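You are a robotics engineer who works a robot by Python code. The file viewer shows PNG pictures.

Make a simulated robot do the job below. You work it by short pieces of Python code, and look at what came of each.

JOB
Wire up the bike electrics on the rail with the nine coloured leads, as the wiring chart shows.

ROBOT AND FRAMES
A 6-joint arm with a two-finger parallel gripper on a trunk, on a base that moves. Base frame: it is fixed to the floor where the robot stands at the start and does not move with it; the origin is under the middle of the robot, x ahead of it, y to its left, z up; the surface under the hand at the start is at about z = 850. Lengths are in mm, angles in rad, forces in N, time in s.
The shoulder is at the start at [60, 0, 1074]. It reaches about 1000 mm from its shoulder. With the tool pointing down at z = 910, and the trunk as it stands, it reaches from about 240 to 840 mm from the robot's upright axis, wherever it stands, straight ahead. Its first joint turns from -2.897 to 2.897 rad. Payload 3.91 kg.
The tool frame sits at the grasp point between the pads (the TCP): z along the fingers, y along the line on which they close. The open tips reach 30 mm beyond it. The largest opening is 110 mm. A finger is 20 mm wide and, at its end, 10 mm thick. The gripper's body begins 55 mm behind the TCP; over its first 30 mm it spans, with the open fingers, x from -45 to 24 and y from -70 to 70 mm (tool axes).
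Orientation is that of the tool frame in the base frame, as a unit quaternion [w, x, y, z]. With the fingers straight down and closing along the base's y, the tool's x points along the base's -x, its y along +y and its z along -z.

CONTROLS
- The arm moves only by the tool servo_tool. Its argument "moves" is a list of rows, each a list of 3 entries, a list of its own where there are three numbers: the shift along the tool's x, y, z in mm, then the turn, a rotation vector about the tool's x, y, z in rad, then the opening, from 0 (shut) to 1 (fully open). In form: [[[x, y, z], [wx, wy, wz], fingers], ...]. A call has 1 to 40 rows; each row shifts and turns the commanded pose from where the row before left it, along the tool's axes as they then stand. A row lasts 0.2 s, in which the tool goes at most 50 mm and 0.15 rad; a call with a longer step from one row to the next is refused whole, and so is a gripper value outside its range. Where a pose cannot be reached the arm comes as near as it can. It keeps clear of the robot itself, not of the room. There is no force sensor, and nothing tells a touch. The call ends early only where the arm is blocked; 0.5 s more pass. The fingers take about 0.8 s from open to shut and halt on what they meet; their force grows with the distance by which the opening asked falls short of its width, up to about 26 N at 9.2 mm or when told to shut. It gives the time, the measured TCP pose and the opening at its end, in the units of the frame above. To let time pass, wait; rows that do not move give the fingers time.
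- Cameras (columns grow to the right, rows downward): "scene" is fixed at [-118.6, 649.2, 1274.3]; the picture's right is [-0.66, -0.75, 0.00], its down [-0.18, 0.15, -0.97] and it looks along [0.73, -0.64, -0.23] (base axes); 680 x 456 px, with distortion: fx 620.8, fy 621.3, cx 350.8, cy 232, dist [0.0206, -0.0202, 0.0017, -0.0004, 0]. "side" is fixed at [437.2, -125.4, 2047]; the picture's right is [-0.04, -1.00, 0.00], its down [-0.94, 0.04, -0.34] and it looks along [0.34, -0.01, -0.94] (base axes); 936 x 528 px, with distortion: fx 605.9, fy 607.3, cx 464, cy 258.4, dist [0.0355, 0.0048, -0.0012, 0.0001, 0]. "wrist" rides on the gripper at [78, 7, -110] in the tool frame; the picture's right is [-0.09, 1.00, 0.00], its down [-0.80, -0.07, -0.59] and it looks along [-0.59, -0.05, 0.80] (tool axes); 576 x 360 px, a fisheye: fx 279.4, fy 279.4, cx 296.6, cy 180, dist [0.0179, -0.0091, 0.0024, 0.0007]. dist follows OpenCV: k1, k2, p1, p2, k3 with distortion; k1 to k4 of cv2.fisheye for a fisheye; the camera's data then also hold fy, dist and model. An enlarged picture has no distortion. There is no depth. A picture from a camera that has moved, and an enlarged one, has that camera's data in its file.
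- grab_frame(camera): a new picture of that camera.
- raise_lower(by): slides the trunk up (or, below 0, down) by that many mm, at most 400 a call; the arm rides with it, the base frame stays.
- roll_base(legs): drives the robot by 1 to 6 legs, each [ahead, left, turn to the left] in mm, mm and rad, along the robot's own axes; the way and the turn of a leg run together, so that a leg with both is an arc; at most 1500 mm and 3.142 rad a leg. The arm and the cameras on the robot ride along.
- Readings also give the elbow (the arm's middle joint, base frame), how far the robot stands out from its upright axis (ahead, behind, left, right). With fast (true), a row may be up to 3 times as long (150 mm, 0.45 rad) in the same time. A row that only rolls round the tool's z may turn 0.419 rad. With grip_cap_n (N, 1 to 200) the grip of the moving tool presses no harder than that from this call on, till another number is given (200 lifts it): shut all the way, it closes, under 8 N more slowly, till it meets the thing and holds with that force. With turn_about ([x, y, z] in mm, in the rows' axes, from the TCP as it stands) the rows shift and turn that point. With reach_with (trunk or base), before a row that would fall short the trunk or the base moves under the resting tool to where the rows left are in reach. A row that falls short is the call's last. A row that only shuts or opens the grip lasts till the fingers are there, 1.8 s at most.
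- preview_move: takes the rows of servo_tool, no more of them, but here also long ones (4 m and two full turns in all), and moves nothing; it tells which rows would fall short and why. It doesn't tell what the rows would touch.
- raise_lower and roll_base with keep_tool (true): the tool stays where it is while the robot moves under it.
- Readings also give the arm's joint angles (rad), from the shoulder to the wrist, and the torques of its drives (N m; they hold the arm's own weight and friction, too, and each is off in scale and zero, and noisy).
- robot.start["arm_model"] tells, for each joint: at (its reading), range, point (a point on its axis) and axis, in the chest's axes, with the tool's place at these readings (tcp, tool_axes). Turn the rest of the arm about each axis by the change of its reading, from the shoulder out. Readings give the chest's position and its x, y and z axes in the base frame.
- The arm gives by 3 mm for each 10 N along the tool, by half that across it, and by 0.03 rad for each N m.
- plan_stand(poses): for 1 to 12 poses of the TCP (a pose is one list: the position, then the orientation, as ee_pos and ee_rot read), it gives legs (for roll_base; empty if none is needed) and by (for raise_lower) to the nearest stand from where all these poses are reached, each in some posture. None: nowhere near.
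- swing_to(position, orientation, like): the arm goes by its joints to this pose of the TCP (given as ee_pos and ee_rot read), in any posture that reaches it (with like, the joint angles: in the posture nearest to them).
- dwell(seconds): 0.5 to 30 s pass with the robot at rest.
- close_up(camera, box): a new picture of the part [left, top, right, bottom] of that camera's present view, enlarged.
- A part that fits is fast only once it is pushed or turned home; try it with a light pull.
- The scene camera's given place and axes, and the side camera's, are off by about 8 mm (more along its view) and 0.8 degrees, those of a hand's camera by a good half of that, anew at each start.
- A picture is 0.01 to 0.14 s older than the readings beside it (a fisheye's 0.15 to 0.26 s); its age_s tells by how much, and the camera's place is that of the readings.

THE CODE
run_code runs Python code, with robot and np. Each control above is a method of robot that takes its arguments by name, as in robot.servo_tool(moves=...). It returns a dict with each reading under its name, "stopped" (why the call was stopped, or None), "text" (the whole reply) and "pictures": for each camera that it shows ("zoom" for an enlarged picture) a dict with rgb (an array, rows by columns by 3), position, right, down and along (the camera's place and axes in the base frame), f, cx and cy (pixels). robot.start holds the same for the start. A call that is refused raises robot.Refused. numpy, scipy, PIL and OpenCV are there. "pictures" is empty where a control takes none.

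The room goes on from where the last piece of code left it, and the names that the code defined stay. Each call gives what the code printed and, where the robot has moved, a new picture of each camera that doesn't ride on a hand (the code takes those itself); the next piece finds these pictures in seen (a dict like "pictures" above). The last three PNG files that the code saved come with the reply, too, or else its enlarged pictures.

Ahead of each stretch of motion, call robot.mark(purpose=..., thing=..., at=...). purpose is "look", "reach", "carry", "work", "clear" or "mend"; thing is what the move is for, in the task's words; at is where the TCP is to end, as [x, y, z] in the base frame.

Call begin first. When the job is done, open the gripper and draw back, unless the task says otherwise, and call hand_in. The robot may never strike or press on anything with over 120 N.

Request:
begin()

```text
The code runs in /workdir/runs/start0.
time_s: 0.0
ee_pos: [265.9, 398.9, 1238.7]
ee_rot: [0.0, -0.002, 1.0, 0.0]
opening: 110.0
joint angles: [-1.237, 0.311, 0.0, 1.272, 0.0, 1.559, 1.236]
joint torques: [-0.13, -13.85, 0.13, -9.25, -0.91, 0.06, 0.03]
elbow: [88.4, 78.5, 1502.6]
trunk travel left (down, up): [-489.0, 51.0]
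robot x, y, heading: [-0.9, 0.4, -0.0]
stands out: [312.0, 280.0, 469.0, 280.0]
chest position: [0.4, 0.7, 1074.2]
chest axes: [[1.0, 0.0, 0.0], [0.0, 1.0, -0.0012], [0.0, 0.0012, 1.0]]
at 0 s; pictures: scene, side
```

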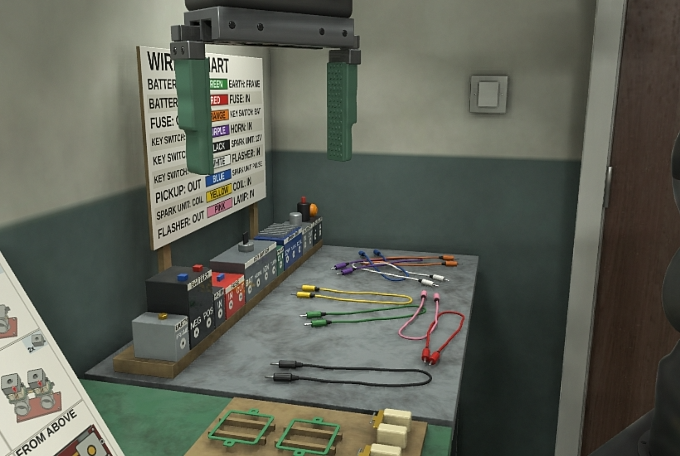

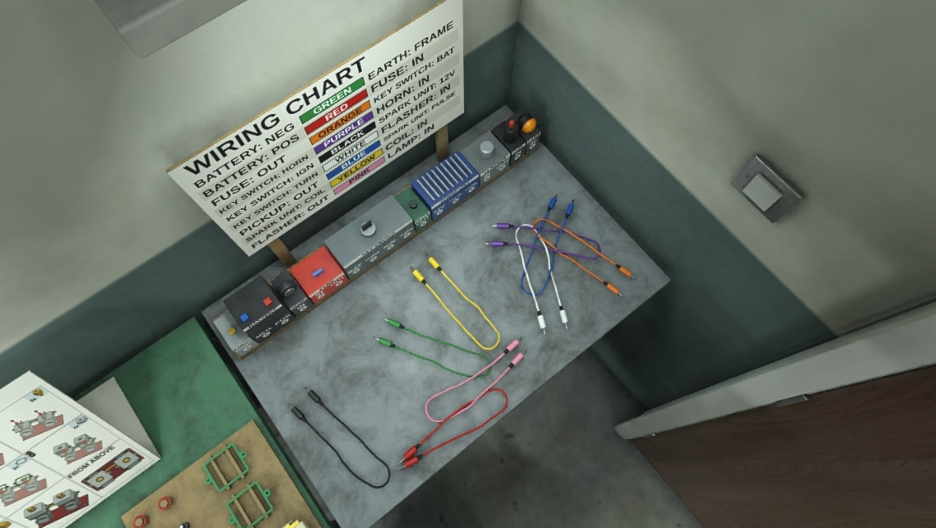

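```python
import json
from PIL import Image
print({k:v for k,v in robot.start.items() if k not in ('pictures','text')})
for k,p in robot.start['pictures'].items():
    print(k,{a:(b if a!='rgb' else b.shape) for a,b in p.items()})
def save(p,name):
    Image.fromarray(p['rgb']).save(name)
z1=robot.close_up(camera='side',box=[160,0,480,270])
save(z1['pictures']['zoom'],'z1.png')
z2=robot.close_up(camera='side',box=[200,190,440,370])
save(z2['pictures']['zoom'],'z2.png')
z3=robot.close_up(camera='side',box=[380,90,570,250])
save(z3['pictures']['zoom'],'z3.png')
print({a:(b if a!='rgb' else b.shape) for a,b in z3['pictures']['zoom'].items()})
```

```text
{'stopped': None, 'time_s': 0.0, 'ee_pos': [265.9, 398.9, 1238.7], 'ee_rot': [0.0, -0.002, 1.0, 0.0], 'opening': 110.0, 'joint angles': [-1.237, 0.311, 0.0, 1.272, 0.0, 1.559, 1.236], 'joint torques': [-0.13, -13.85, 0.13, -9.25, -0.91, 0.06, 0.03], 'elbow': [88.4, 78.5, 1502.6], 'trunk travel left (down, up)': [-489.0, 51.0], 'robot x, y, heading': [-0.9, 0.4, -0.0], 'stands out': [312.0, 280.0, 469.0, 280.0], 'chest position': [0.4, 0.7, 1074.2], 'chest axes': [[1.0, 0.0, 0.0], [0.0, 1.0, -0.0012], [0.0, 0.0012, 1.0]], 'arm_model': {'at': [-1.23814, 0.31032, 0.0, 1.272, 0.00017, 1.55806, 1.23517], 'range': [[-2.86234, 2.86234], [-1.46608, 2.05949], [0.0, 0.0], [0.03491, 2.6529], [-2.86234, 2.86234], [-2.00713, 2.00713], [-3.00197, 3.00197]], 'point': [[60.0, -1.0, -179.9], [60.0, -1.2, 0.1], [72.9, 35.9, 123.0], [87.4, 77.4, 424.9], [124.8, 185.8, 373.7], [266.3, 395.9, 371.1], [266.3, 396.0, 301.1]], 'axis': [[0.0, 0.0012, -1.0], [-0.9452, 0.3266, 0.0004], [0.0, 0.0, 0.0], [-0.9452, 0.3266, 0.0004], [0.3266, 0.9451, -0.0105], [-0.9452, 0.3266, 0.0005], [0.0002, 0.0022, -1.0]], 'slides': [False, False, False, False, False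, False, False], 'tcp': [266.3, 396.3, 166.1], 'tool_axes': [[-1.0, -0.003, -0.0002], [-0.003, 1.0, 0.0022], [0.0002, 0.0022, -1.0]]}}
scene {'position': array([-118.6,  649.2, 1274.3]), 'right': array([-0.6571, -0.7538,  0.    ]), 'down': array([-0.1757,  0.1531, -0.9725]), 'along': array([ 0.7331, -0.639 , -0.2331]), 'f': 620.8, 'cx': 350.8, 'cy': 232.0, 'fy': 621.3, 'dist': array([ 0.0206, -0.0202,  0.0017, -0.0004,  0.    ]), 'model': 'radial', 'age_s': 0.109, 'rgb': (456, 680, 3)}
wrist {'position': array([ 189.1,  405.6, 1348.3]), 'right': array([ 8.430e-02,  9.965e-01, -6.000e-04]), 'down': array([ 0.8007, -0.0674,  0.5953]), 'along': array([ 0.5931, -0.0507, -0.8036]), 'f': 279.4, 'cx': 296.6, 'cy': 180.0, 'fy': 279.4, 'dist': array([ 0.0179, -0.0091,  0.0024,  0.0007]), 'model': 'fisheye', 'age_s': 0.238, 'rgb': (360, 576, 3)}
side {'position': array([ 437.2, -125.4, 2047. ]), 'right': array([-0.0378, -0.9993,  0.    ]), 'down': array([-0.9394,  0.0355, -0.341 ]), 'along': array([ 0.3408, -0.0129, -0.9401]), 'f': 605.9, 'cx': 464.0, 'cy': 258.4, 'fy': 607.3, 'dist': array([ 0.0355,  0.0048, -0.0012,  0.0001,  0.    ]), 'model': 'radial', 'age_s': 0.141, 'rgb': (528, 936, 3)}
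{'position': array([ 437.2, -125.4, 2047. ]), 'right': array([-0.0378, -0.9993,  0.    ]), 'down': array([-0.9394,  0.0355, -0.341 ]), 'along': array([ 0.3408, -0.0129, -0.9401]), 'f': 2003.2, 'cx': 431.6, 'cy': 553.2, 'age_s': 0.141, 'rgb': (526, 936, 3)}
at 0 s; pictures: z1.png, z2.png, z3.png
```

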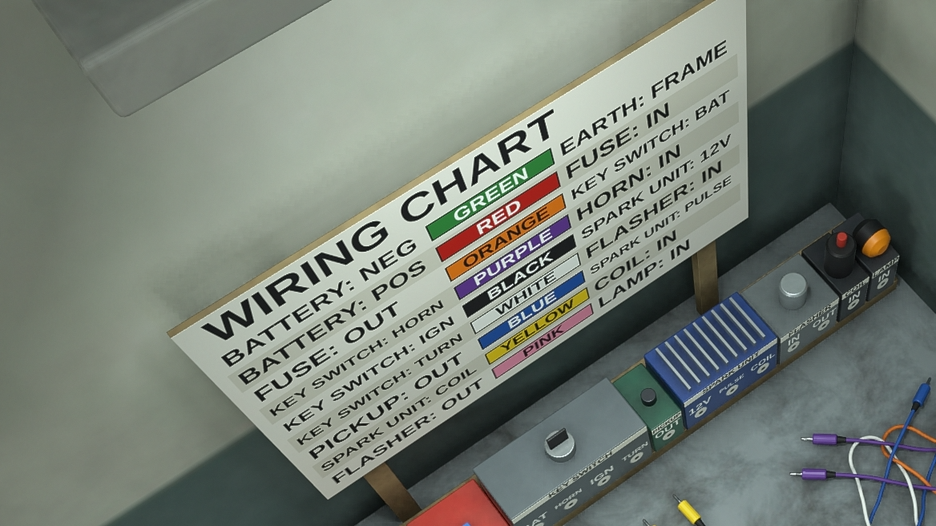

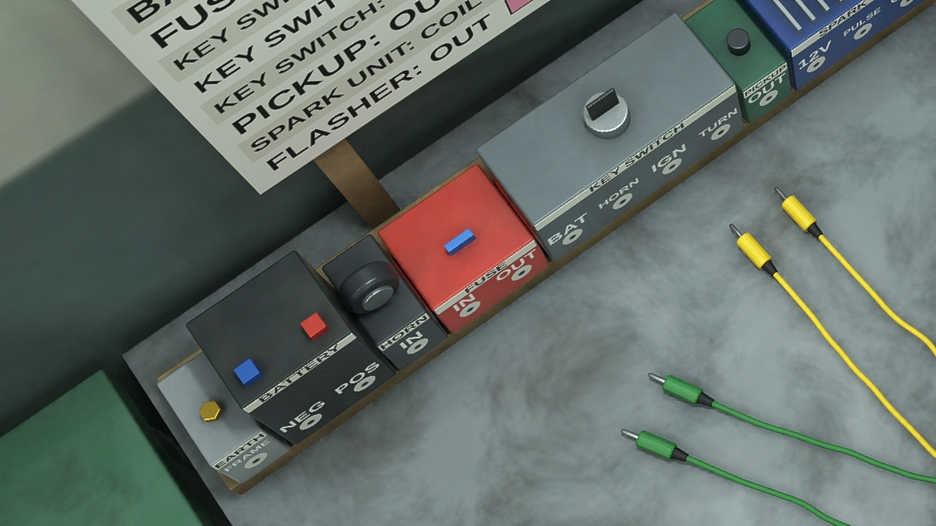

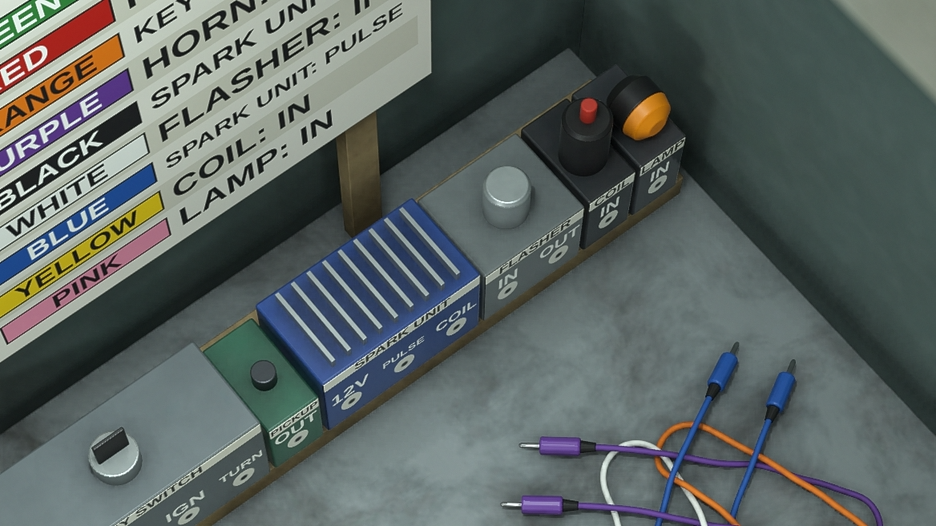

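```python
z4=robot.close_up(camera='side',box=[475,185,655,345])
save(z4['pictures']['zoom'],'z4.png')
z5=robot.close_up(camera='side',box=[360,320,560,480])
save(z5['pictures']['zoom'],'z5.png')
save(robot.start['pictures']['wrist'],'w0.png')
```

```text
at 0 s; pictures: z4.png, z5.png, w0.png
```

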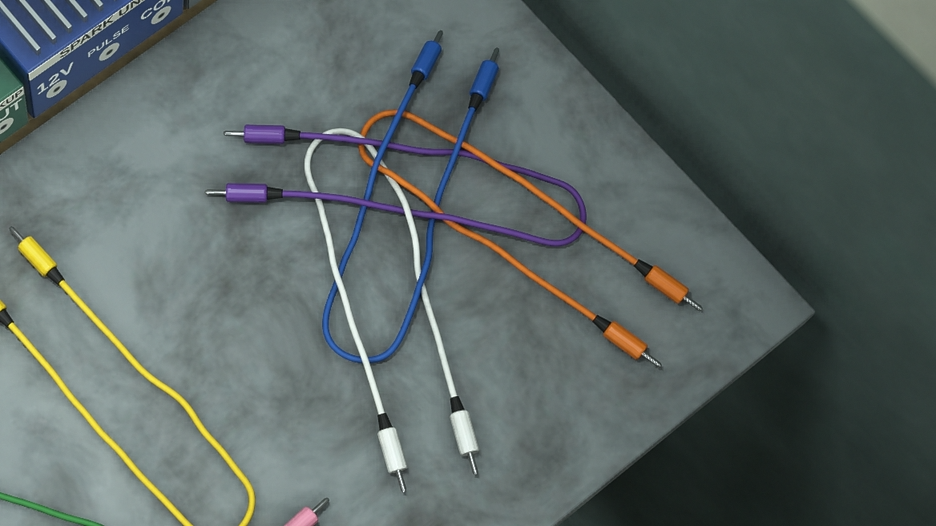

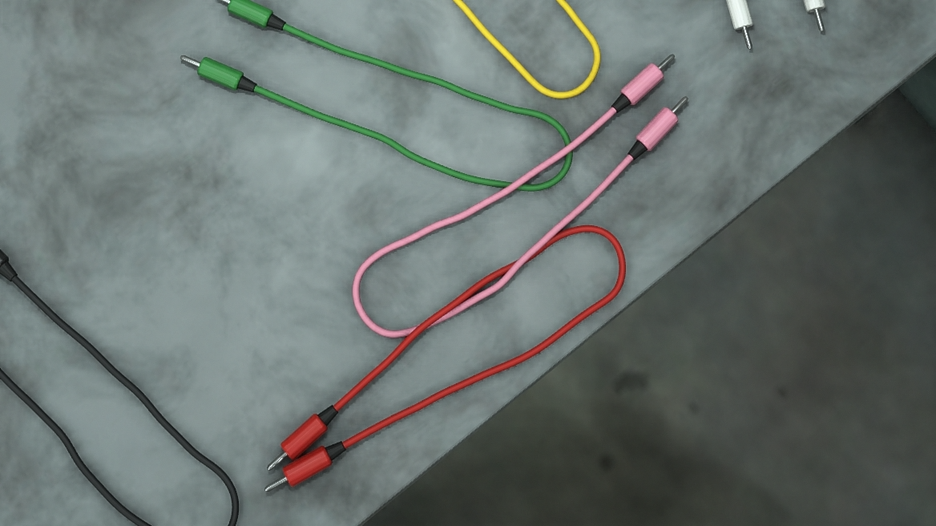

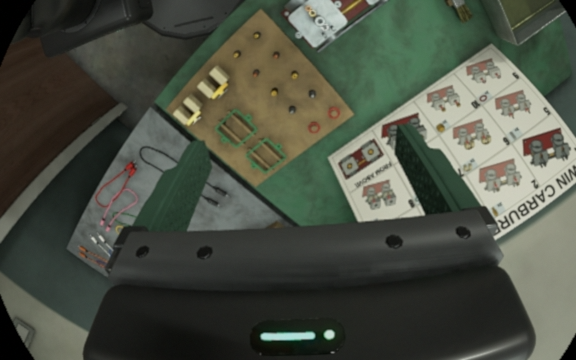

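```python
s1=robot.close_up(camera='scene',box=[110,250,290,380])
save(s1['pictures']['zoom'],'s1.png')
s2=robot.close_up(camera='scene',box=[220,190,340,300])
save(s2['pictures']['zoom'],'s2.png')
s3=robot.close_up(camera='scene',box=[260,240,480,400])
save(s3['pictures']['zoom'],'s3.png')
```

```text
at 0 s; pictures: s1.png, s2.png, s3.png
```

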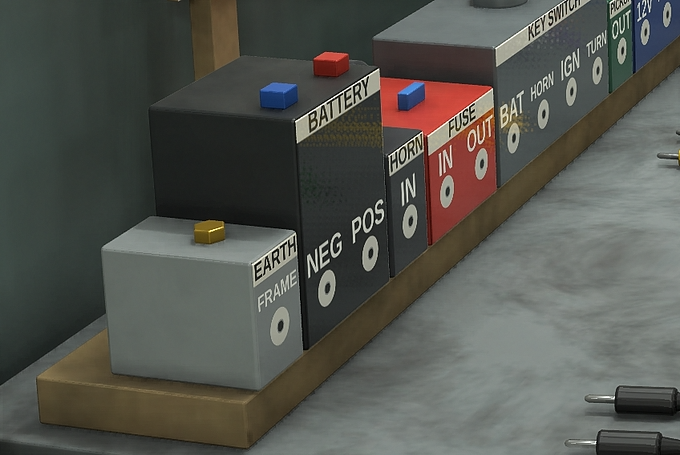

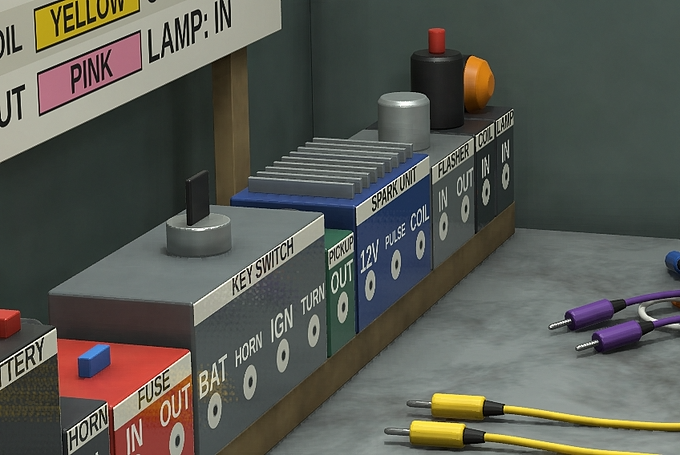

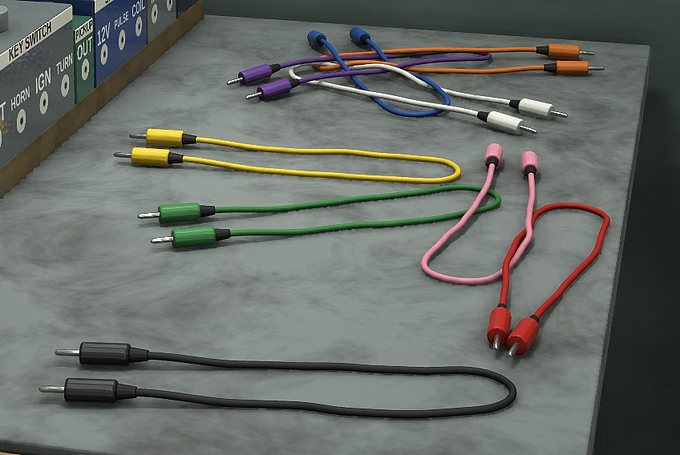

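```python
import cv2
from scipy.spatial.transform import Rotation as Rot
from scipy.optimize import least_squares
np.set_printoptions(precision=2,suppress=True,linewidth=160)
def camR(p): 
    M=np.array([p['right'],p['down'],p['along']],float)
    U,_,Vt=np.linalg.svd(M); return U@Vt
def ray(p,uv):
    u,v=uv
    fy=p.get('fy',p['f'])
    K=np.array([[p['f'],0,p['cx']],[0,fy,p['cy']],[0,0,1.]])
    m=p.get('model')
    if m=='fisheye':
        xd=np.array([(u-p['cx'])/p['f'],(v-p['cy'])/fy]); rd=np.linalg.norm(xd); k=p['dist']; th=rd
        for _ in range(20): th=rd/(1+k[0]*th**2+k[1]*th**4+k[2]*th**6+k[3]*th**8)
        d=np.r_[xd/max(rd,1e-9)*np.sin(th),np.cos(th)]
    elif m is not None and 'dist' in p:
        x=cv2.undistortPoints(np.array([[[u,v]]],float),K,np.array(p['dist'],float))[0,0]; d=np.r_[x,1]
    else:
        d=np.array([(u-p['cx'])/p['f'],(v-p['cy'])/fy,1])
    d=camR(p).T@d
    return np.array(p['position'],float),d/np.linalg.norm(d)
def proj(p,X):
    X=np.atleast_2d(np.array(X,float)); c=(X-np.array(p['position']))@camR(p).T
    fy=p.get('fy',p['f']); m=p.get('model')
    if m=='fisheye':
        r=np.hypot(c[:,0],c[:,1]); th=np.arctan2(r,c[:,2]); k=p['dist']
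        td=th*(1+k[0]*th**2+k[1]*th**4+k[2]*th**6+k[3]*th**8)
        x=c[:,:2]/np.maximum(r,1e-9)[:,None]*td[:,None]
    else:
        x=c[:,:2]/c[:,2:]
        if m is not None and 'dist' in p:
            k=p['dist']; r2=(x**2).sum(1); a=x[:,0];b=x[:,1]
            rad=1+k[0]*r2+k[1]*r2**2+k[4]*r2**3
            x=np.c_[a*rad+2*k[2]*a*b+k[3]*(r2+2*a*a), b*rad+k[2]*(r2+2*b*b)+2*k[3]*a*b]
    out=np.c_[p['cx']+p['f']*x[:,0],p['cy']+fy*x[:,1]]
    return out[0] if len(out)==1 else out
def tri(*rs):
    A=np.zeros((3,3));b=np.zeros(3)
    for o,d in rs:
        M=np.eye(3)-np.outer(d,d);A+=M;b+=M@o
    X=np.linalg.solve(A,b)
    return X,[float(np.linalg.norm(np.cross(X-o,d))) for o,d in rs]
def onz(p,uv,z):
    o,d=ray(p,uv); return o+d*(z-o[2])/d[2]
Z=lambda r:r['pictures']['zoom']
side_s=[(z2,(256,460)),(z2,(311,421)),(z2,(364,383)),(z2,(417,345)),(z2,(469,308)),(z2,(521,272)),(z2,(572,236)),(z2,(622,200)),(z2,(672,165)),(z2,(720,131)),(z3,(297,438)),(z3,(351,400)),(z3,(404,363)),(z3,(456,326)),(z3,(507,290)),(z3,(558,255)),(z3,(608,219)),(z3,(657,185))]
scene_s=[(s1,(280,326)),(s1,(327,288)),(s1,(370,254)),(s1,(410,221)),(s1,(447,191)),(s1,(482,164)),(s2,(214,410)),(s2,(250,382)),(s2,(283,355)),(s2,(314,331)),(s2,(343,307)),(s2,(370,285)),(s2,(396,264)),(s2,(420,244)),(s2,(443,226)),(s2,(465,208)),(s2,(486,191)),(s2,(506,175))]
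S=[]
for a,b in zip(side_s,scene_s):
    X,e=tri(ray(Z(a[0]),a[1]),ray(Z(b[0]),b[1])); S.append(X); print(X,np.round(e,1))
S=np.array(S); print(np.linalg.norm(np.diff(S,axis=0),axis=1))
for nm,a,b in [('purple1 tip',(z4,(224,133)),(s3,(227,83))),('purple2 tip',(z4,(206,193)),(s3,(245,98))),('or1',(z4,(702,309)),(s3,(594,53))),('or2',(z4,(661,366)),(s3,(604,69))),('w1',(z4,(476,476)),(s3,(567,116))),('w2',(z4,(405,493)),(s3,(537,133))),('g1',(z2,(649,376)),(s3,(138,216))),('g2',(z2,(622,432)),(s3,(151,241))),('y1',(z2,(777,187)),(s3,(129,136))),('y2',(z2,(730,225)),(s3,(114,155))),('r1',(z5,(268,469)),(s3,(496,350))),('r2',(z5,(265,490)),(s3,(510,356))),('corner',(z4,(815,313)),(s3,(649,45)))]:
    X,e=tri(ray(Z(a[0]),a[1]),ray(Z(b[0]),b[1])); print(nm,X,np.round(e,1))
```

```text
[686.88 275.78 902.34] [0.9 0.9]
[711.29 241.64 902.48] [1.1 1.1]
[735.31 208.1  902.5 ] [1.5 1.5]
[759.64 174.07 903.04] [1.8 1.8]
[783.69 140.24 903.41] [2.2 2.2]
[807.59 106.09 903.24] [2.4 2.4]
[831.93  72.31 903.7 ] [2.2 2.2]
[856.29  38.24 903.69] [2.8 2.8]
[880.55   4.05 903.92] [2.9 2.9]
[904.34 -29.45 903.82] [3.3 3.3]
[927.93 -63.12 904.39] [3.4 3.4]
[952.37 -97.18 904.36] [3.4 3.4]
[ 976.29 -131.13  904.62] [3.6 3.6]
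[1000.52 -164.92  904.94] [3.7 3.7]
[1024.54 -198.6   904.8 ] [4. 4.]
[1048.12 -232.44  905.2 ] [3.9 3.9]
[1072.47 -266.44  905.5 ] [4.3 4.3]
[1095.82 -299.96  905.89] [4.5 4.5]
[41.97 41.25 41.84 41.51 41.69 41.63 41.88 41.92 41.09 41.11 41.92 41.53 41.58 41.37 41.25 41.82 40.85]
purple1 tip [ 935.05 -203.17  863.92] [3.5 3.5]
purple2 tip [ 894.76 -189.09  863.63] [2.9 2.9]
or1 [ 804.21 -495.7   861.76] [5.2 5.2]
or2 [ 768.62 -465.4   861.38] [5. 5.]
w1 [ 704.34 -343.87  862.39] [4.1 4.1]
w2 [ 695.93 -300.31  860.71] [4.1 4.1]
g1 [742.49  24.7  864.94] [1.7 1.7]
g2 [704.47  42.81 864.32] [1.6 1.6]
y1 [876.65 -65.54 864.55] [2.4 2.4]
y2 [849.02 -32.16 865.03] [2.6 2.6]
r1 [468.62  -8.55 860.27] [2.6 2.6]
r2 [457.43  -7.01 861.32] [2.7 2.7]
corner [ 801.02 -567.54  856.08] [4.8 4.8]
at 0 s; pictures: none, as the robot has not moved
```

```python
d=S[-1]-S[0]; U=np.r_[d[:2]/np.linalg.norm(d[:2]),0]; N=np.array([-U[1],U[0],0]); K=np.array([0,0,1.])
print(U,N,np.degrees(np.arctan2(N[1],N[0])))
def un(X): X=np.array(X); return np.array([X@U,X@N,X[...,2]]).T
def W(u,n,z): return u*U+n*N+z*K
P0=robot.start['pictures']; side0=P0['side']; scene0=P0['scene']
for nm,a,b in [('wall corner',(Z(z1),(855,41)),(Z(s2),(312,-1))),('chart BL',(Z(z2),(261,193)),(scene0,(153,250))),('chart BR',(Z(z3),(431,73)),(Z(s2),(281,29))),('chart TL',(Z(z1),(172,336)),(scene0,(140,46))),
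 ('coil top',(Z(z3),(589,105)),(Z(s2),(436,30))),('flasher top',(Z(z3),(507,184)),(Z(s2),(403,96))),('key top',(Z(z2),(601,97)),(Z(s2),(197,175))),('bat red',(Z(z2),(313,323)),(Z(s1),(331,56))),('bat corner',(Z(z2),(245,410)),(Z(s1),(295,121))),('bat back',(Z(z2),(187,325)),(Z(s1),(149,108))),('lamp',(Z(z3),(652,120)),(Z(s2),(490,83))),('lampcorner',(Z(z3),(686,138)),(Z(s2),(513,108))),('switch',(side0,(762,191)),(scene0,(488,94))),('table back corner',(Z(z3),(568,48)),(Z(s2),(300,200))),('rail corner',(Z(z2),(238,492)),(Z(s1),(248,403)))]:
    X,e=tri(ray(*a),ray(*b)); print(nm,un(X),np.round(e,1))
X,e=tri(ray(side0,(519,21)),ray(scene0,(275,151))); print('wallcorner',un(X),e)
print(un(S))
def topview(p,z=862,u0=50,u1=1000,n0=250,n1=850,sc=1.2):
    uu,nn=np.meshgrid(np.arange(u0,u1,1/sc),np.arange(n1,n0,-1/sc))
    X=uu[...,None]*U+nn[...,None]*N+z*K
    q=proj(p,X.reshape(-1,3)).reshape(*uu.shape,2).astype(np.float32)
    im=cv2.remap(p['rgb'],q[...,0],q[...,1],cv2.INTER_CUBIC)
    for u in range(int(np.ceil(u0/100)*100),u1,100):
        x=int((u-u0)*sc); cv2.line(im,(x,0),(x,8),(255,255,0),1); cv2.putText(im,str(u),(x-12,20),0,0.4,(255,255,0),1)
    for n in range(int(np.ceil(n0/100)*100),n1,100):
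        y=int((n1-n)*sc); cv2.line(im,(0,y),(8,y),(255,255,0),1); cv2.putText(im,str(n),(10,y+4),0,0.4,(255,255,0),1)
    return im
zz=robot.close_up(camera='side',box=[190,90,690,528])
Image.fromarray(topview(Z(zz))).save('top.png')
```

```text
[ 0.58 -0.82  0.  ] [0.82 0.58 0.  ] 35.38509989423467
wall corner [1008.31  912.33  995.06] [25.6 25.6]
chart BL [ 278.66  822.49 1009.86] [0.6 0.6]
chart BR [ 772.04  821.27 1011.71] [4.1 4.1]
chart TL [ 279.64  819.82 1329.7 ] [2.1 2.1]
coil top [ 837.49  749.62 1002.61] [4.6 4.6]
flasher top [775.41 749.63 975.04] [4.2 4.2]
key top [485.36 751.27 995.76] [2.7 2.7]
bat red [259.54 735.76 994.75] [1.9 1.9]
bat corner [196.5  719.31 985.09] [0.5 0.5]
bat back [195.68 787.43 985.97] [0.6 0.6]
lamp [879.92 732.04 963.68] [7.2 7.2]
lampcorner [897.81 720.02 944.09] [4.4 4.4]
switch [ 935.59  324.21 1249.64] [8.3 8.3]
table back corner [914.54 860.92 871.  ] [3. 3.]
rail corner [147.8  719.94 878.16] [1.4 1.4]
wallcorner [ 941.31  862.81 1104.49] [8.887837351814925, 8.887837351814758]
[[172.91 719.7  902.34]
 [214.88 719.83 902.48]
 [256.14 719.99 902.5 ]
 [297.97 720.11 903.04]
 [339.48 720.13 903.41]
 [381.16 719.84 903.24]
 [422.79 720.12 903.7 ]
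 [464.67 720.26 903.69]
 [506.59 720.24 903.92]
 [547.69 720.23 903.82]
 [588.8  719.98 904.39]
 [630.72 720.18 904.36]
 [672.25 720.01 904.62]
 [713.83 720.2  904.94]
 [755.19 720.29 904.8 ]
 [796.44 719.91 905.2 ]
 [838.26 720.07 905.5 ]
 [879.11 719.7  905.89]]
at 0 s; pictures: top.png
```

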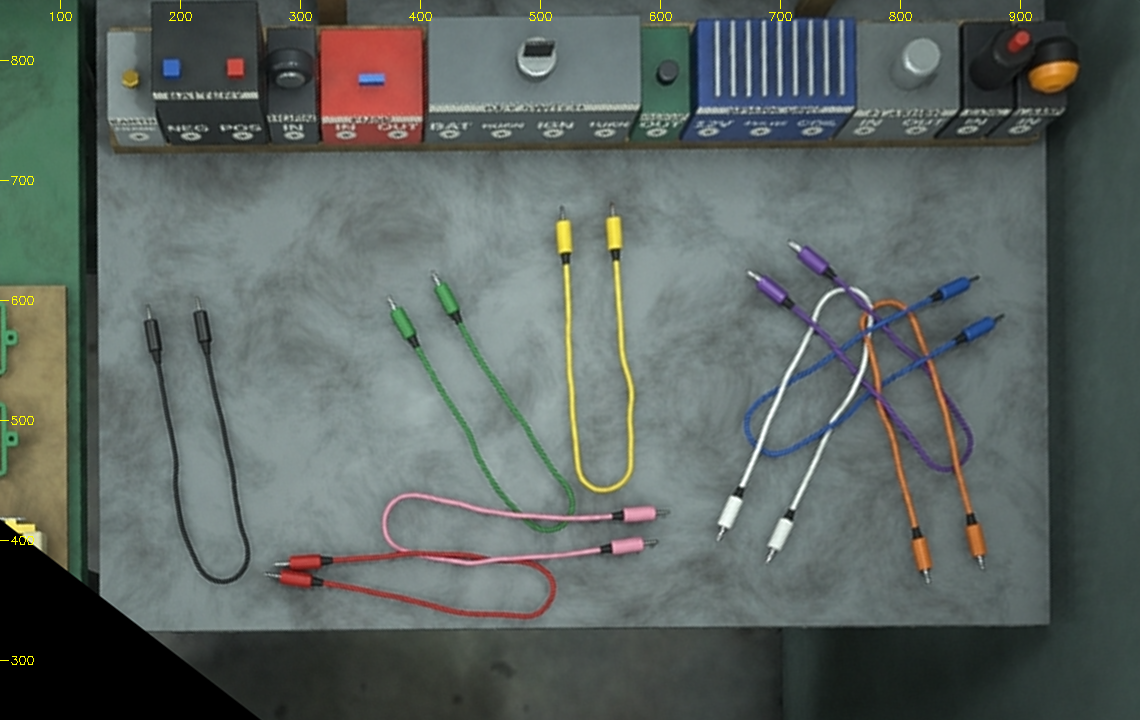

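```python
a=robot.close_up(camera='side',box=[505,210,575,262]); save(Z(a),'a.png')
b=robot.close_up(camera='side',box=[510,245,615,300]); save(Z(b),'b.png')
c=robot.close_up(camera='scene',box=[325,240,465,295]); save(Z(c),'c.png')
print(Z(a)['f'],Z(b)['f'],Z(c)['f'])
```

```text
6145.5 5419.7 3015.3
at 0 s; pictures: a.png, b.png, c.png
```

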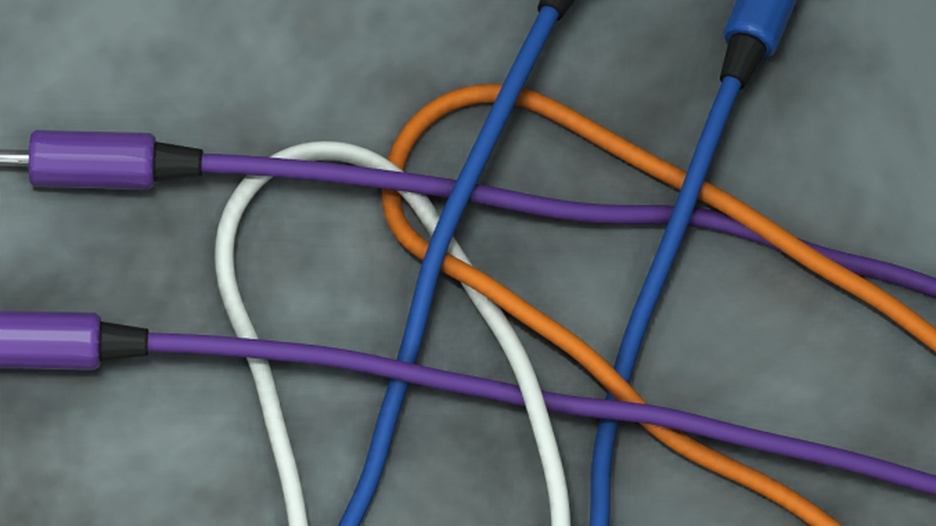

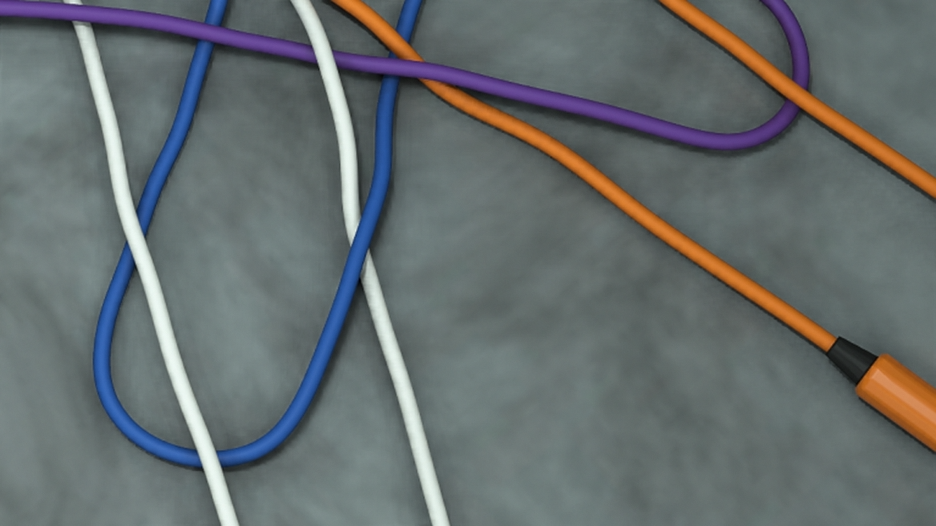

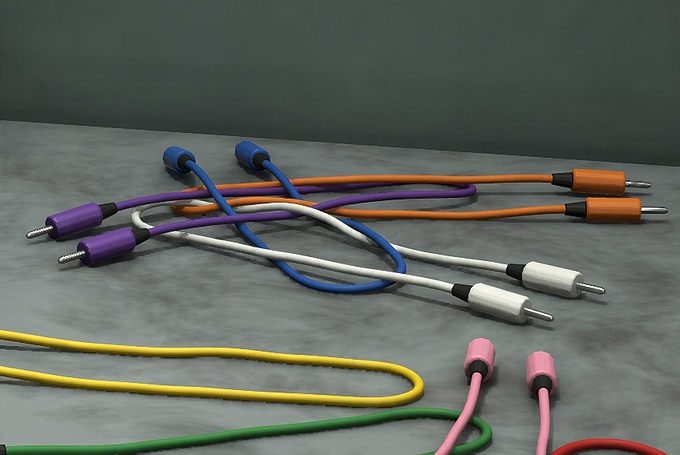

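```python
f1=robot.close_up(camera='scene',box=[140,0,400,190]); save(Z(f1),'a.png')
f2=robot.close_up(camera='scene',box=[255,345,335,395]); save(Z(f2),'b.png')
f3=robot.close_up(camera='side',box=[390,380,520,475]); save(Z(f3),'c.png')
```

```text
at 0 s; pictures: a.png, b.png, c.png
```

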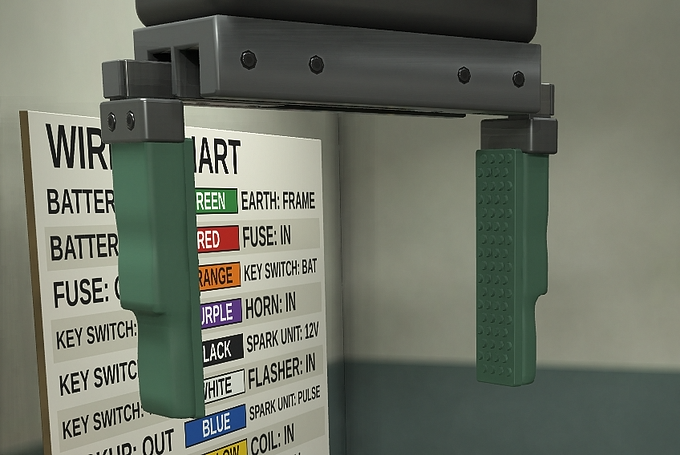

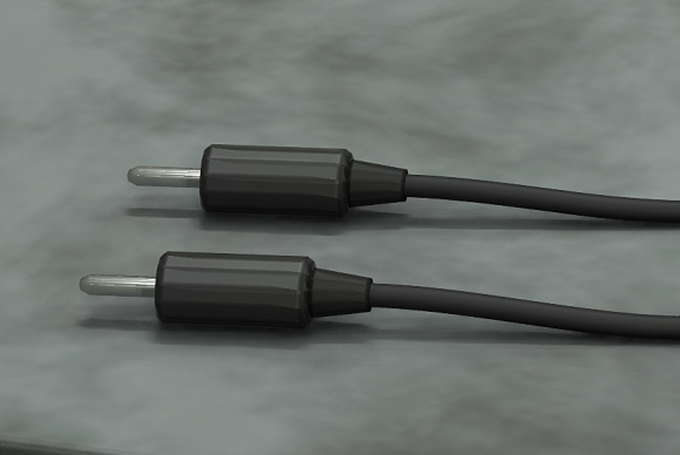

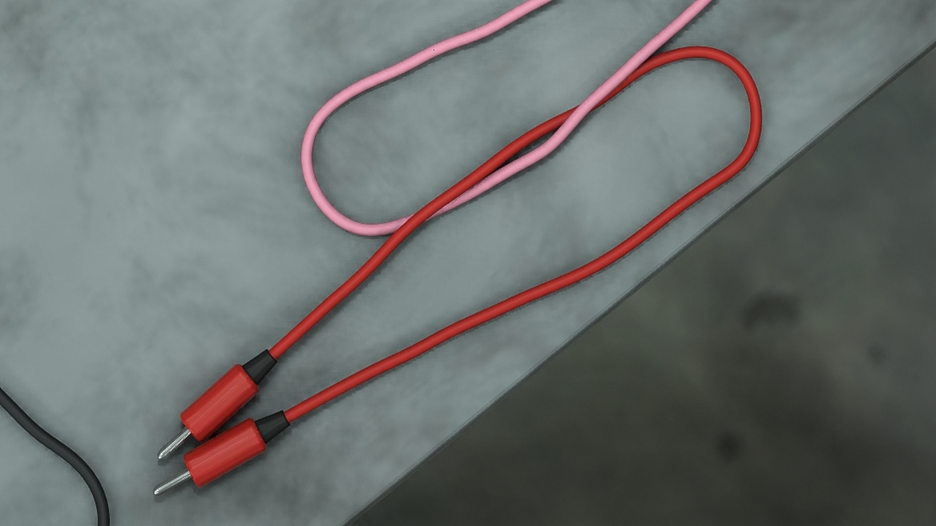

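```python
import time,os
print(os.cpu_count())
AM=robot.start['arm_model']
JI=[0,1,3,4,5,6]
q0=np.array(AM['at']); AX=[np.array(a)/max(np.linalg.norm(a),1e-9) for a in AM['axis']]; PT=[np.array(p) for p in AM['point']]
RNG=np.array(AM['range'])
R0t=np.array(AM['tool_axes']).T; u_,_,v_=np.linalg.svd(R0t); R0t=u_@v_
def fk(q,pts=False):
    R=np.eye(3);t=np.zeros(3);out=[]
    for i in JI:
        out.append(R@PT[i]+t)
        Ri=Rot.from_rotvec(AX[i]*(q[i]-q0[i])).as_matrix()
        t=R@(PT[i]-Ri@PT[i])+t; R=R@Ri
    if pts: return R@np.array(AM['tcp'])+t,R@R0t,out
    return R@np.array(AM['tcp'])+t,R@R0t
def ik(p,R,chest,qi):
    cp,cR=chest; pl=cR.T@(p-cp); Rl=cR.T@R
    def f(x):
        q=np.zeros(7); q[JI]=x; a,b=fk(q)
        return np.r_[(a-pl)/200,Rot.from_matrix(b.T@Rl).as_rotvec()]
    s=least_squares(f,np.array(qi)[JI],method='lm'); q=np.zeros(7); q[JI]=s.x
    return q,np.linalg.norm(s.fun)
def hdir(psi): # heading in rail frame, deg, 0 = toward the sockets, + = to the left
    a=np.radians(psi); return np.cos(a)*N-np.sin(a)*U
def toolR(psi,tilt=25,roll=0):
    h=hdir(psi); l=np.cross(K,h)
    R=np.c_[-h,l,-K]
    R=Rot.from_rotvec(-l*np.radians(tilt)).as_matrix()@R
    return Rot.from_rotvec(-h*np.radians(roll)).as_matrix()@R   # roll>0: body leans to the left of the heading
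print(un(toolR(0).T), un(toolR(0,25,15).T))
tests=[('S0',173,695,927,0,0),('S17',872,695,927,0,15),('green',390,570,886,28,0),('black',177,560,886,5,0),('purple',705,597,886,50,0),('blue',850,570,886,-62,0),('whiteA',665,435,886,157,0),('whiteB',705,418,886,155,0),('orange',860,415,886,-170,0),('red',315,382,886,93,0),('pink',560,400,886,-87,0)]
for ub in (450,520,590):
    ch=(W(ub,0,1074),np.c_[N,-U,K]); print('stand',ub)
    for nm,u,n,z,psi,ro in tests:
        az=-np.arctan2(u-ub,n-60)
        qi=[-az,0.9,0,1.2,0,1.0,az-np.radians(psi)]
        q,e=ik(W(u,n,z),toolR(psi,25,ro),ch,qi); print('  ',nm,q,round(e,4),'' if np.all((q>=RNG[:,0]-1e-6)&(q<=RNG[:,1]+1e-6)) else 'OUT')
```

```text
2
[[ 0.   -0.91 -0.42]
 [-1.   -0.    0.  ]
 [-0.    0.42 -0.91]] [[ 0.11 -0.91 -0.41]
 [-0.97 -0.   -0.26]
 [ 0.23  0.42 -0.88]]
stand 450
   S0 [-0.57  1.01  0.    1.2  -0.42  0.6   0.87] 0.0 
   S17 [ 0.5   1.1   0.    0.94 -0.01  0.6  -0.55] 0.0 
   green [-0.18  0.81  0.    1.68  0.5   0.27 -0.77] 0.0 
   black [-0.65  0.9   0.    1.71 -0.99  0.27  1.49] 0.0 
   purple [ 0.49  0.99  0.    1.2   0.54  0.92 -1.69] 0.0 
   blue [ 0.51  1.    0.    1.4  -0.59  0.43  1.08] 0.0 
   whiteA [ 0.37  0.92  0.    1.49  0.01  1.16 -3.12] 0.0 OUT
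   whiteB [ 0.46  0.93  0.    1.47 -0.01  1.17 -3.16] 0.0 OUT
   orange [ 0.63  1.03  0.    1.29 -0.34  1.16  2.53] 0.0 
   red [-0.28  0.7   0.    1.93  0.86  0.57 -2.09] 0.0 
   pink [ 0.    0.75  0.    2.2  -1.23  0.47  2.71] 0.0 
stand 520
   S0 [-0.66  1.07  0.    1.05 -0.41  0.7   0.93] 0.0 
   S17 [ 0.4   1.03  0.    1.11 -0.11  0.5  -0.38] 0.0 
   green [-0.35  0.82  0.    1.69  0.29  0.21 -0.41] 0.0 
   black [-0.77  0.95  0.    1.55 -0.77  0.39  1.37] 0.0 
   purple [ 0.38  0.94  0.    1.32  0.58  0.82 -1.64] 0.0 
   blue [ 0.41  0.95  0.    1.56 -0.77  0.39  1.36] 0.0 
   whiteA [ 0.24  0.88  0.    1.58  0.08  1.11 -3.03] 0.0 OUT
   whiteB [ 0.33  0.88  0.    1.58  0.05  1.11 -3.07] 0.0 OUT
   orange [ 0.52  0.96  0.    1.45 -0.31  1.1   2.64] 0.0 
   red [-0.47  0.72  0.    1.88  0.87  0.53 -1.91] 0.0 
   pink [-0.25  0.75  0.    2.18 -0.99  0.52  2.71] 0.0 
stand 590
   S0 [-0.74  1.16  0.    0.86 -0.4   0.83  0.97] 0.0 
   S17 [ 0.3   0.98  0.    1.25 -0.25  0.42 -0.15] 0.0 
   green [-0.5   0.85  0.    1.68 -0.02  0.17  0.03] 0.0 
   black [-0.87  1.02  0.    1.37 -0.64  0.52  1.3 ] 0.0 
   purple [ 0.25  0.9   0.    1.42  0.61  0.72 -1.57] 0.0 
   blue [ 0.29  0.91  0.    1.67 -0.93  0.39  1.63] 0.0 
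   whiteA [ 0.09  0.85  0.    1.63  0.14  1.07 -2.93] 0.0 
   whiteB [ 0.19  0.85  0.    1.66  0.12  1.06 -2.97] 0.0 
   orange [ 0.4   0.91  0.    1.57 -0.27  1.05  2.75] 0.0 
   red [-0.64  0.74  0.    1.8   0.84  0.49 -1.71] 0.0 
   pink [-0.47  0.76  0.    2.11 -0.76  0.6   2.69] 0.0
at 0 s; pictures: none, as the robot has not moved
```

```python
tests2=tests+[('S8',507,695,927,0,0),('S17r',872,695,927,0,15),('mid',520,480,960,0,0),('near',520,400,900,0,0)]
for zc in (950,860,780):
    ub=540
    ch=(W(ub,0,zc),np.c_[N,-U,K]); print('chest',zc)
    for nm,u,n,z,psi,ro in tests2:
        az=-np.arctan2(u-ub,n-60)
        qi=[-az,0.9,0,1.2,0,1.0,az-np.radians(psi)]
        q,e=ik(W(u,n,z),toolR(psi,25,ro),ch,qi); pts=fk(q,True)[2]
        print('  ',nm,q,round(e,4),'' if np.all((q>=RNG[:,0]-1e-6)&(q<=RNG[:,1]+1e-6)) else 'OUT', un(ch[0]+ch[1]@pts[2]).round(0), un(ch[0]+ch[1]@pts[4]).round(0))
```

```text
chest 950
   S0 [-0.68  0.95  0.    0.91 -0.33  0.97  0.83] 0.0  [ 339.  308. 1241.] [ 173.  608. 1113.]
   S17 [ 0.37  0.85  0.    1.07 -0.1   0.72 -0.37] 0.0  [ 647.  331. 1271.] [ 824.  608. 1107.]
   green [-0.4   0.58  0.    1.66  0.08  0.47 -0.16] 0.0  [ 467.  239. 1337.] [ 431.  494. 1072.]
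   black [-0.82  0.76  0.    1.42 -0.47  0.68  1.06] 0.0  [ 351.  238. 1296.] [ 184.  474. 1072.]
   purple [ 0.34  0.72  0.    1.32  0.49  1.   -1.46] 0.0  [ 623.  292. 1306.] [ 771.  541. 1072.]
   blue [ 0.35  0.72  0.    1.5  -0.49  0.64  1.09] 0.0  [ 626.  291. 1306.] [ 774.  529. 1072.]
   whiteA [ 0.2   0.64  0.    1.55  0.09  1.38 -2.97] 0.0  [ 584.  271. 1326.] [ 699.  515. 1072.]
   whiteB [ 0.29  0.64  0.    1.56  0.06  1.38 -3.02] 0.0 OUT [ 604.  266. 1326.] [ 742.  497. 1072.]
   orange [ 0.49  0.74  0.    1.43 -0.27  1.33  2.59] 0.0  [ 659.  283. 1302.] [ 845.  500. 1072.]
   red [-0.56  0.41  0.    1.84  0.57  0.75 -1.46] 0.0  [ 475.  166. 1365.] [ 401.  387. 1072.]
   pink [-0.36  0.41  0.    2.06 -0.55  0.89  2.28] 0.0  [ 497.  179. 1364.] [ 473.  396. 1072.]
   S8 [-0.18  0.71  0.    1.32 -0.12  0.69  0.26] 0.0  [ 498.  297. 1310.] [ 507.  608. 1113.]
   S17r [ 0.37  0.85  0.    1.07 -0.1   0.72 -0.37] 0.0  [ 647.  331. 1271.] [ 824.  608. 1107.]
   mid [-0.26  0.24  0.    1.94 -0.21  0.55  0.41] 0.0  [ 529.  110. 1380.] [ 520.  393. 1146.]
   near [-0.31  0.21  0.    2.27 -0.49  0.28  0.76] 0.0  [ 529.   99. 1381.] [ 520.  313. 1086.]
chest 860
   S0 [-0.69  0.89  0.    0.76 -0.3   1.16  0.76] 0.0  [ 351.  293. 1171.] [ 173.  608. 1113.]
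   S17 [ 0.37  0.77  0.    0.95 -0.08  0.93 -0.4 ] 0.0  [ 637.  306. 1203.] [ 824.  608. 1107.]
   green [-0.4   0.44  0.    1.56  0.06  0.71 -0.13] 0.0  [ 489.  187. 1271.] [ 431.  494. 1072.]
   black [-0.82  0.65  0.    1.31 -0.38  0.88  0.93] 0.0  [ 380.  210. 1233.] [ 185.  474. 1072.]
   purple [ 0.33  0.61  0.    1.23  0.44  1.18 -1.35] 0.0  [ 609.  252. 1242.] [ 771.  541. 1072.]
   blue [ 0.34  0.6   0.    1.39 -0.39  0.85  0.95] 0.0  [ 610.  250. 1243.] [ 774.  529. 1072.]
   whiteA [ 0.2   0.51  0.    1.45  0.08  1.61 -2.95] 0.0  [ 574.  222. 1260.] [ 699.  515. 1072.]
   whiteB [ 0.29  0.51  0.    1.46  0.06  1.61 -3.01] 0.0 OUT [ 589.  217. 1260.] [ 742.  497. 1072.]
   orange [ 0.49  0.62  0.    1.33 -0.26  1.54  2.54] 0.0  [ 640.  246. 1238.] [ 845.  500. 1072.]
   red [-0.57  0.24  0.    1.75  0.46  0.98 -1.28] 0.0  [ 513.  105. 1290.] [ 401.  387. 1072.]
   pink [-0.37  0.23  0.    1.93 -0.45  1.17  2.11] 0.0  [ 524.  107. 1290.] [ 473.  396. 1072.]
   S8 [-0.18  0.61  0.    1.2  -0.1   0.9   0.23] 0.0  [ 505.  263. 1241.] [ 507.  608. 1113.]
   S17r [ 0.37  0.77  0.    0.95 -0.08  0.93 -0.4 ] 0.0  [ 637.  306. 1203.] [ 824.  608. 1107.]
   mid [-0.26  0.11  0.    1.77 -0.15  0.85  0.33] 0.0  [ 543.   57. 1293.] [ 520.  393. 1146.]
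   near [-0.34 -0.01  0.    2.08 -0.23  0.67  0.49] 0.0  [ 559.   11. 1290.] [ 520.  313. 1086.]
chest 780
   S0 [-0.69  0.87  0.    0.56 -0.28  1.37  0.7 ] 0.0  [ 353.  290. 1095.] [ 173.  608. 1113.]
   S17 [ 0.37  0.74  0.    0.78 -0.07  1.12 -0.41] 0.0  [ 633.  294. 1132.] [ 824.  608. 1107.]
   green [-0.4   0.35  0.    1.43  0.05  0.92 -0.11] 0.0  [ 502.  155. 1201.] [ 431.  494. 1072.]
   black [-0.83  0.58  0.    1.18 -0.33  1.08  0.85] 0.0  [ 399.  192. 1167.] [ 185.  474. 1072.]
   purple [ 0.33  0.54  0.    1.11  0.42  1.35 -1.27] 0.0  [ 600.  227. 1175.] [ 771.  541. 1072.]
   blue [ 0.34  0.53  0.    1.25 -0.34  1.05  0.86] 0.0  [ 600.  224. 1176.] [ 774.  529. 1072.]
   whiteA [ 0.2   0.43  0.    1.33  0.09  1.82 -2.93] 0.0  [ 568.  190. 1192.] [ 699.  515. 1072.]
   whiteB [ 0.29  0.43  0.    1.33  0.06  1.81 -3.  ] 0.0  [ 580.  187. 1192.] [ 742.  497. 1072.]
   orange [ 0.49  0.55  0.    1.21 -0.27  1.73  2.49] 0.0  [ 627.  222. 1172.] [ 845.  500. 1072.]
   red [-0.57  0.14  0.    1.62  0.41  1.19 -1.16] 0.0  [ 536.   69. 1213.] [ 401.  387. 1072.]
   pink [-0.37  0.13  0.    1.78 -0.42  1.4   2.  ] 0.0  [ 540.   65. 1213.] [ 473.  396. 1072.]
   S8 [-0.18  0.56  0.    1.04 -0.09  1.11  0.2 ] 0.0  [ 508.  244. 1170.] [ 507.  608. 1113.]
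   S17r [ 0.37  0.74  0.    0.78 -0.07  1.12 -0.41] 0.0  [ 633.  294. 1132.] [ 824.  608. 1107.]
   mid [-0.26  0.05  0.    1.59 -0.12  1.08  0.29] 0.0  [ 549.   32. 1212.] [ 520.  393. 1146.]
   near [-0.34 -0.11  0.    1.9  -0.18  0.94  0.41] 0.0  [ 574.  -31. 1202.] [ 520.  313. 1086.]
at 0 s; pictures: none, as the robot has not moved
```

```python
LOG=[]
def shot(cam,box=None,name=None):
    r=robot.grab_frame(camera=cam) if box is None else robot.close_up(camera=cam,box=[int(round(b)) for b in box])
    p=dict(r['pictures']['zoom' if box is not None else cam]); p['cam']=cam
    p['ee_pos']=np.array(r.get('ee_pos',ST['ee_pos']),float); p['ee_rot']=np.array(r.get('ee_rot',ST['ee_rot']),float); p['opening']=r.get('opening',ST['opening'])
    LOG.append(p); p['id']=len(LOG)-1
    if name: Image.fromarray(p['rgb']).save(name)
    return p
ST=robot.start
r=robot.close_up(camera='wrist',box=[150,100,250,200]); print({k:v for k,v in r.items() if k not in('pictures',)})
wa=shot('wrist',[130,90,290,210],'a.png'); wb=shot('wrist',[340,90,500,210],'b.png')
print({k:v for k,v in wa.items() if k!='rgb'},wa['rgb'].shape)
sf=shot('side',[400,250,936,528],'c.png')
```

```text
{'stopped': None, 'text': '4.85 times; it has an f, cx and cy of its own', '4.85 times; it has an f, cx and cy of its own': ''}
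{'position': array([ 189.1,  405.6, 1348.3]), 'right': array([ 0.08,  1.  , -0.  ]), 'down': array([ 0.8 , -0.07,  0.6 ]), 'along': array([ 0.59, -0.05, -0.8 ]), 'f': 849.9, 'cx': 596.1, 'cy': 397.0, 'age_s': 0.238, 'cam': 'wrist', 'ee_pos': array([ 265.9,  398.9, 1238.7]), 'ee_rot': array([ 0., -0.,  1.,  0.]), 'opening': 110.0, 'id': 0} (576, 576, 3)
at 0 s; pictures: a.png, b.png, c.png
```

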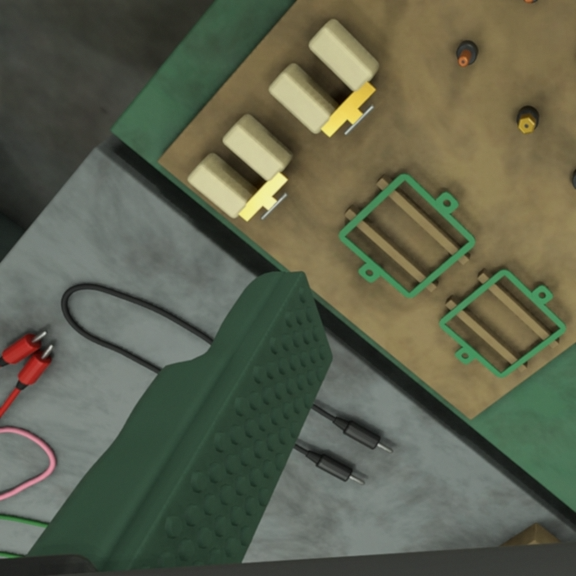

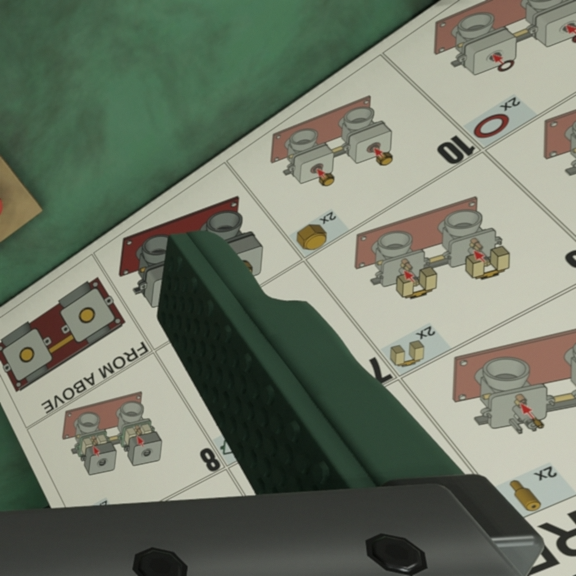

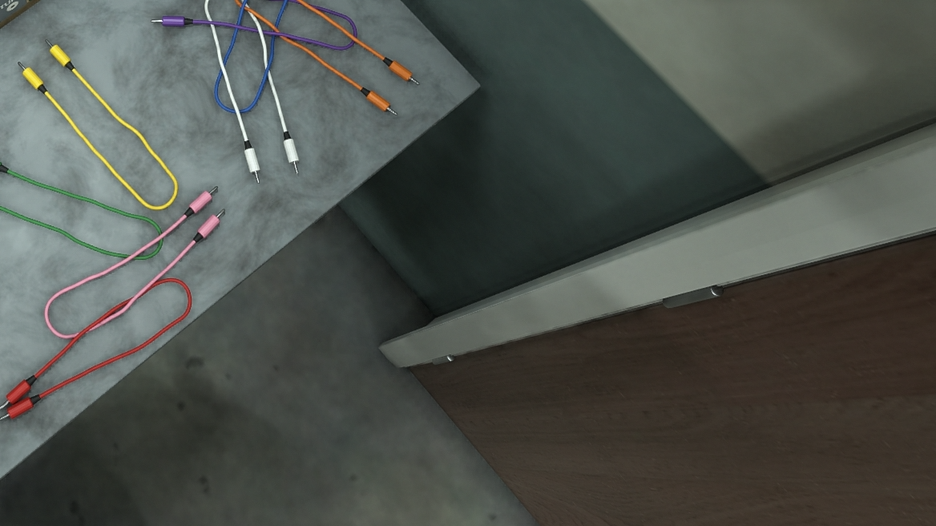

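```python
for nm,uv in [('wall foot',(340,209)),('wall foot',(434,314)),('frame',(380,347)),('frame',(399,367)),('door',(411,368)),('door',(535,525))]:
    print(nm,un(onz(sf,uv,0)))
for uv in [(590,0),(767,184)]: print('paint',un(onz(sf,uv,1103)))
fs=shot('scene',[140,90,380,190],'a.png')
w0=shot('wrist')
```

```text
wall foot [950.58 347.64   0.  ]
wall foot [957.91  94.53   0.  ]
frame [838.69 111.69   0.  ]
frame [842.32  64.47   0.  ]
door [858.46  49.85   0.  ]
door [ 850.12 -274.38    0.  ]
paint [ 950.16  318.57 1103.  ]
paint [ 946.05   98.51 1103.  ]
at 0 s; pictures: a.png
```

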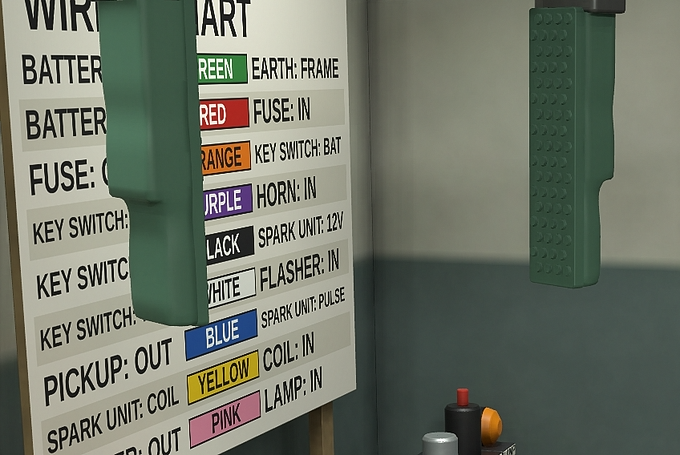

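```python
def onn(p,uv,n):
    o,d=ray(p,uv); return o+d*(n-o@N)/(d@N)
print(un(onn(scene0,(610,10),112)),un(onn(scene0,(556,450),112)),un(onn(scene0,(612,185),50)))
th=np.arctan2(N[1],N[0]); D=W(480,0,0)[:2]-np.array([-0.9,0.4])
c,s=np.cos(-th/2),np.sin(-th/2); v=np.array([[c,-s],[s,c]])@D*(th/2)/np.sin(th/2)
print(v,th)
assert un(onn(scene0,(610,10),112))[0]>800
robot.mark(purpose='reach',thing='green lead',at=[float(x) for x in W(81,266,1070)])
r=robot.roll_base(legs=[[float(v[0]),float(v[1]),float(th)]]); print(r['text']); ST=r
```

```text
[ 593.03  112.   1395.05] [818.49 112.   415.01] [ 781.06   50.   1067.13]
[ 148.97 -465.31] 0.6175864993014922
Traceback (most recent call last):
  File "code12", line 8, in <module>
    assert un(onn(scene0,(610,10),112))[0]>800
           ^^^^^^^^^^^^^^^^^^^^^^^^^^^^^^^^^^^
AssertionError
at 0 s; pictures: none, as the robot has not moved
```

```python
d1=shot('scene',[480,0,680,456],'a.png'); d2=shot('side',[600,300,936,528],'b.png'); print(d1['rgb'].shape)
sc=shot('scene'); im=sc['rgb'].copy()
for (u,n) in [(839,112),(842,64),(858,50),(950,100)]:
    q=proj(sc,[W(u,n,z) for z in np.arange(0,2000,50)])
    for a in q: cv2.circle(im,(int(round(a[0])),int(round(a[1]))),1,(255,255,0),-1)
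Image.fromarray(cv2.resize(im,None,fx=1.6,fy=1.6)).save('c.png')
```

```text
(455, 680, 3)
at 0 s; pictures: a.png, b.png, c.png
```

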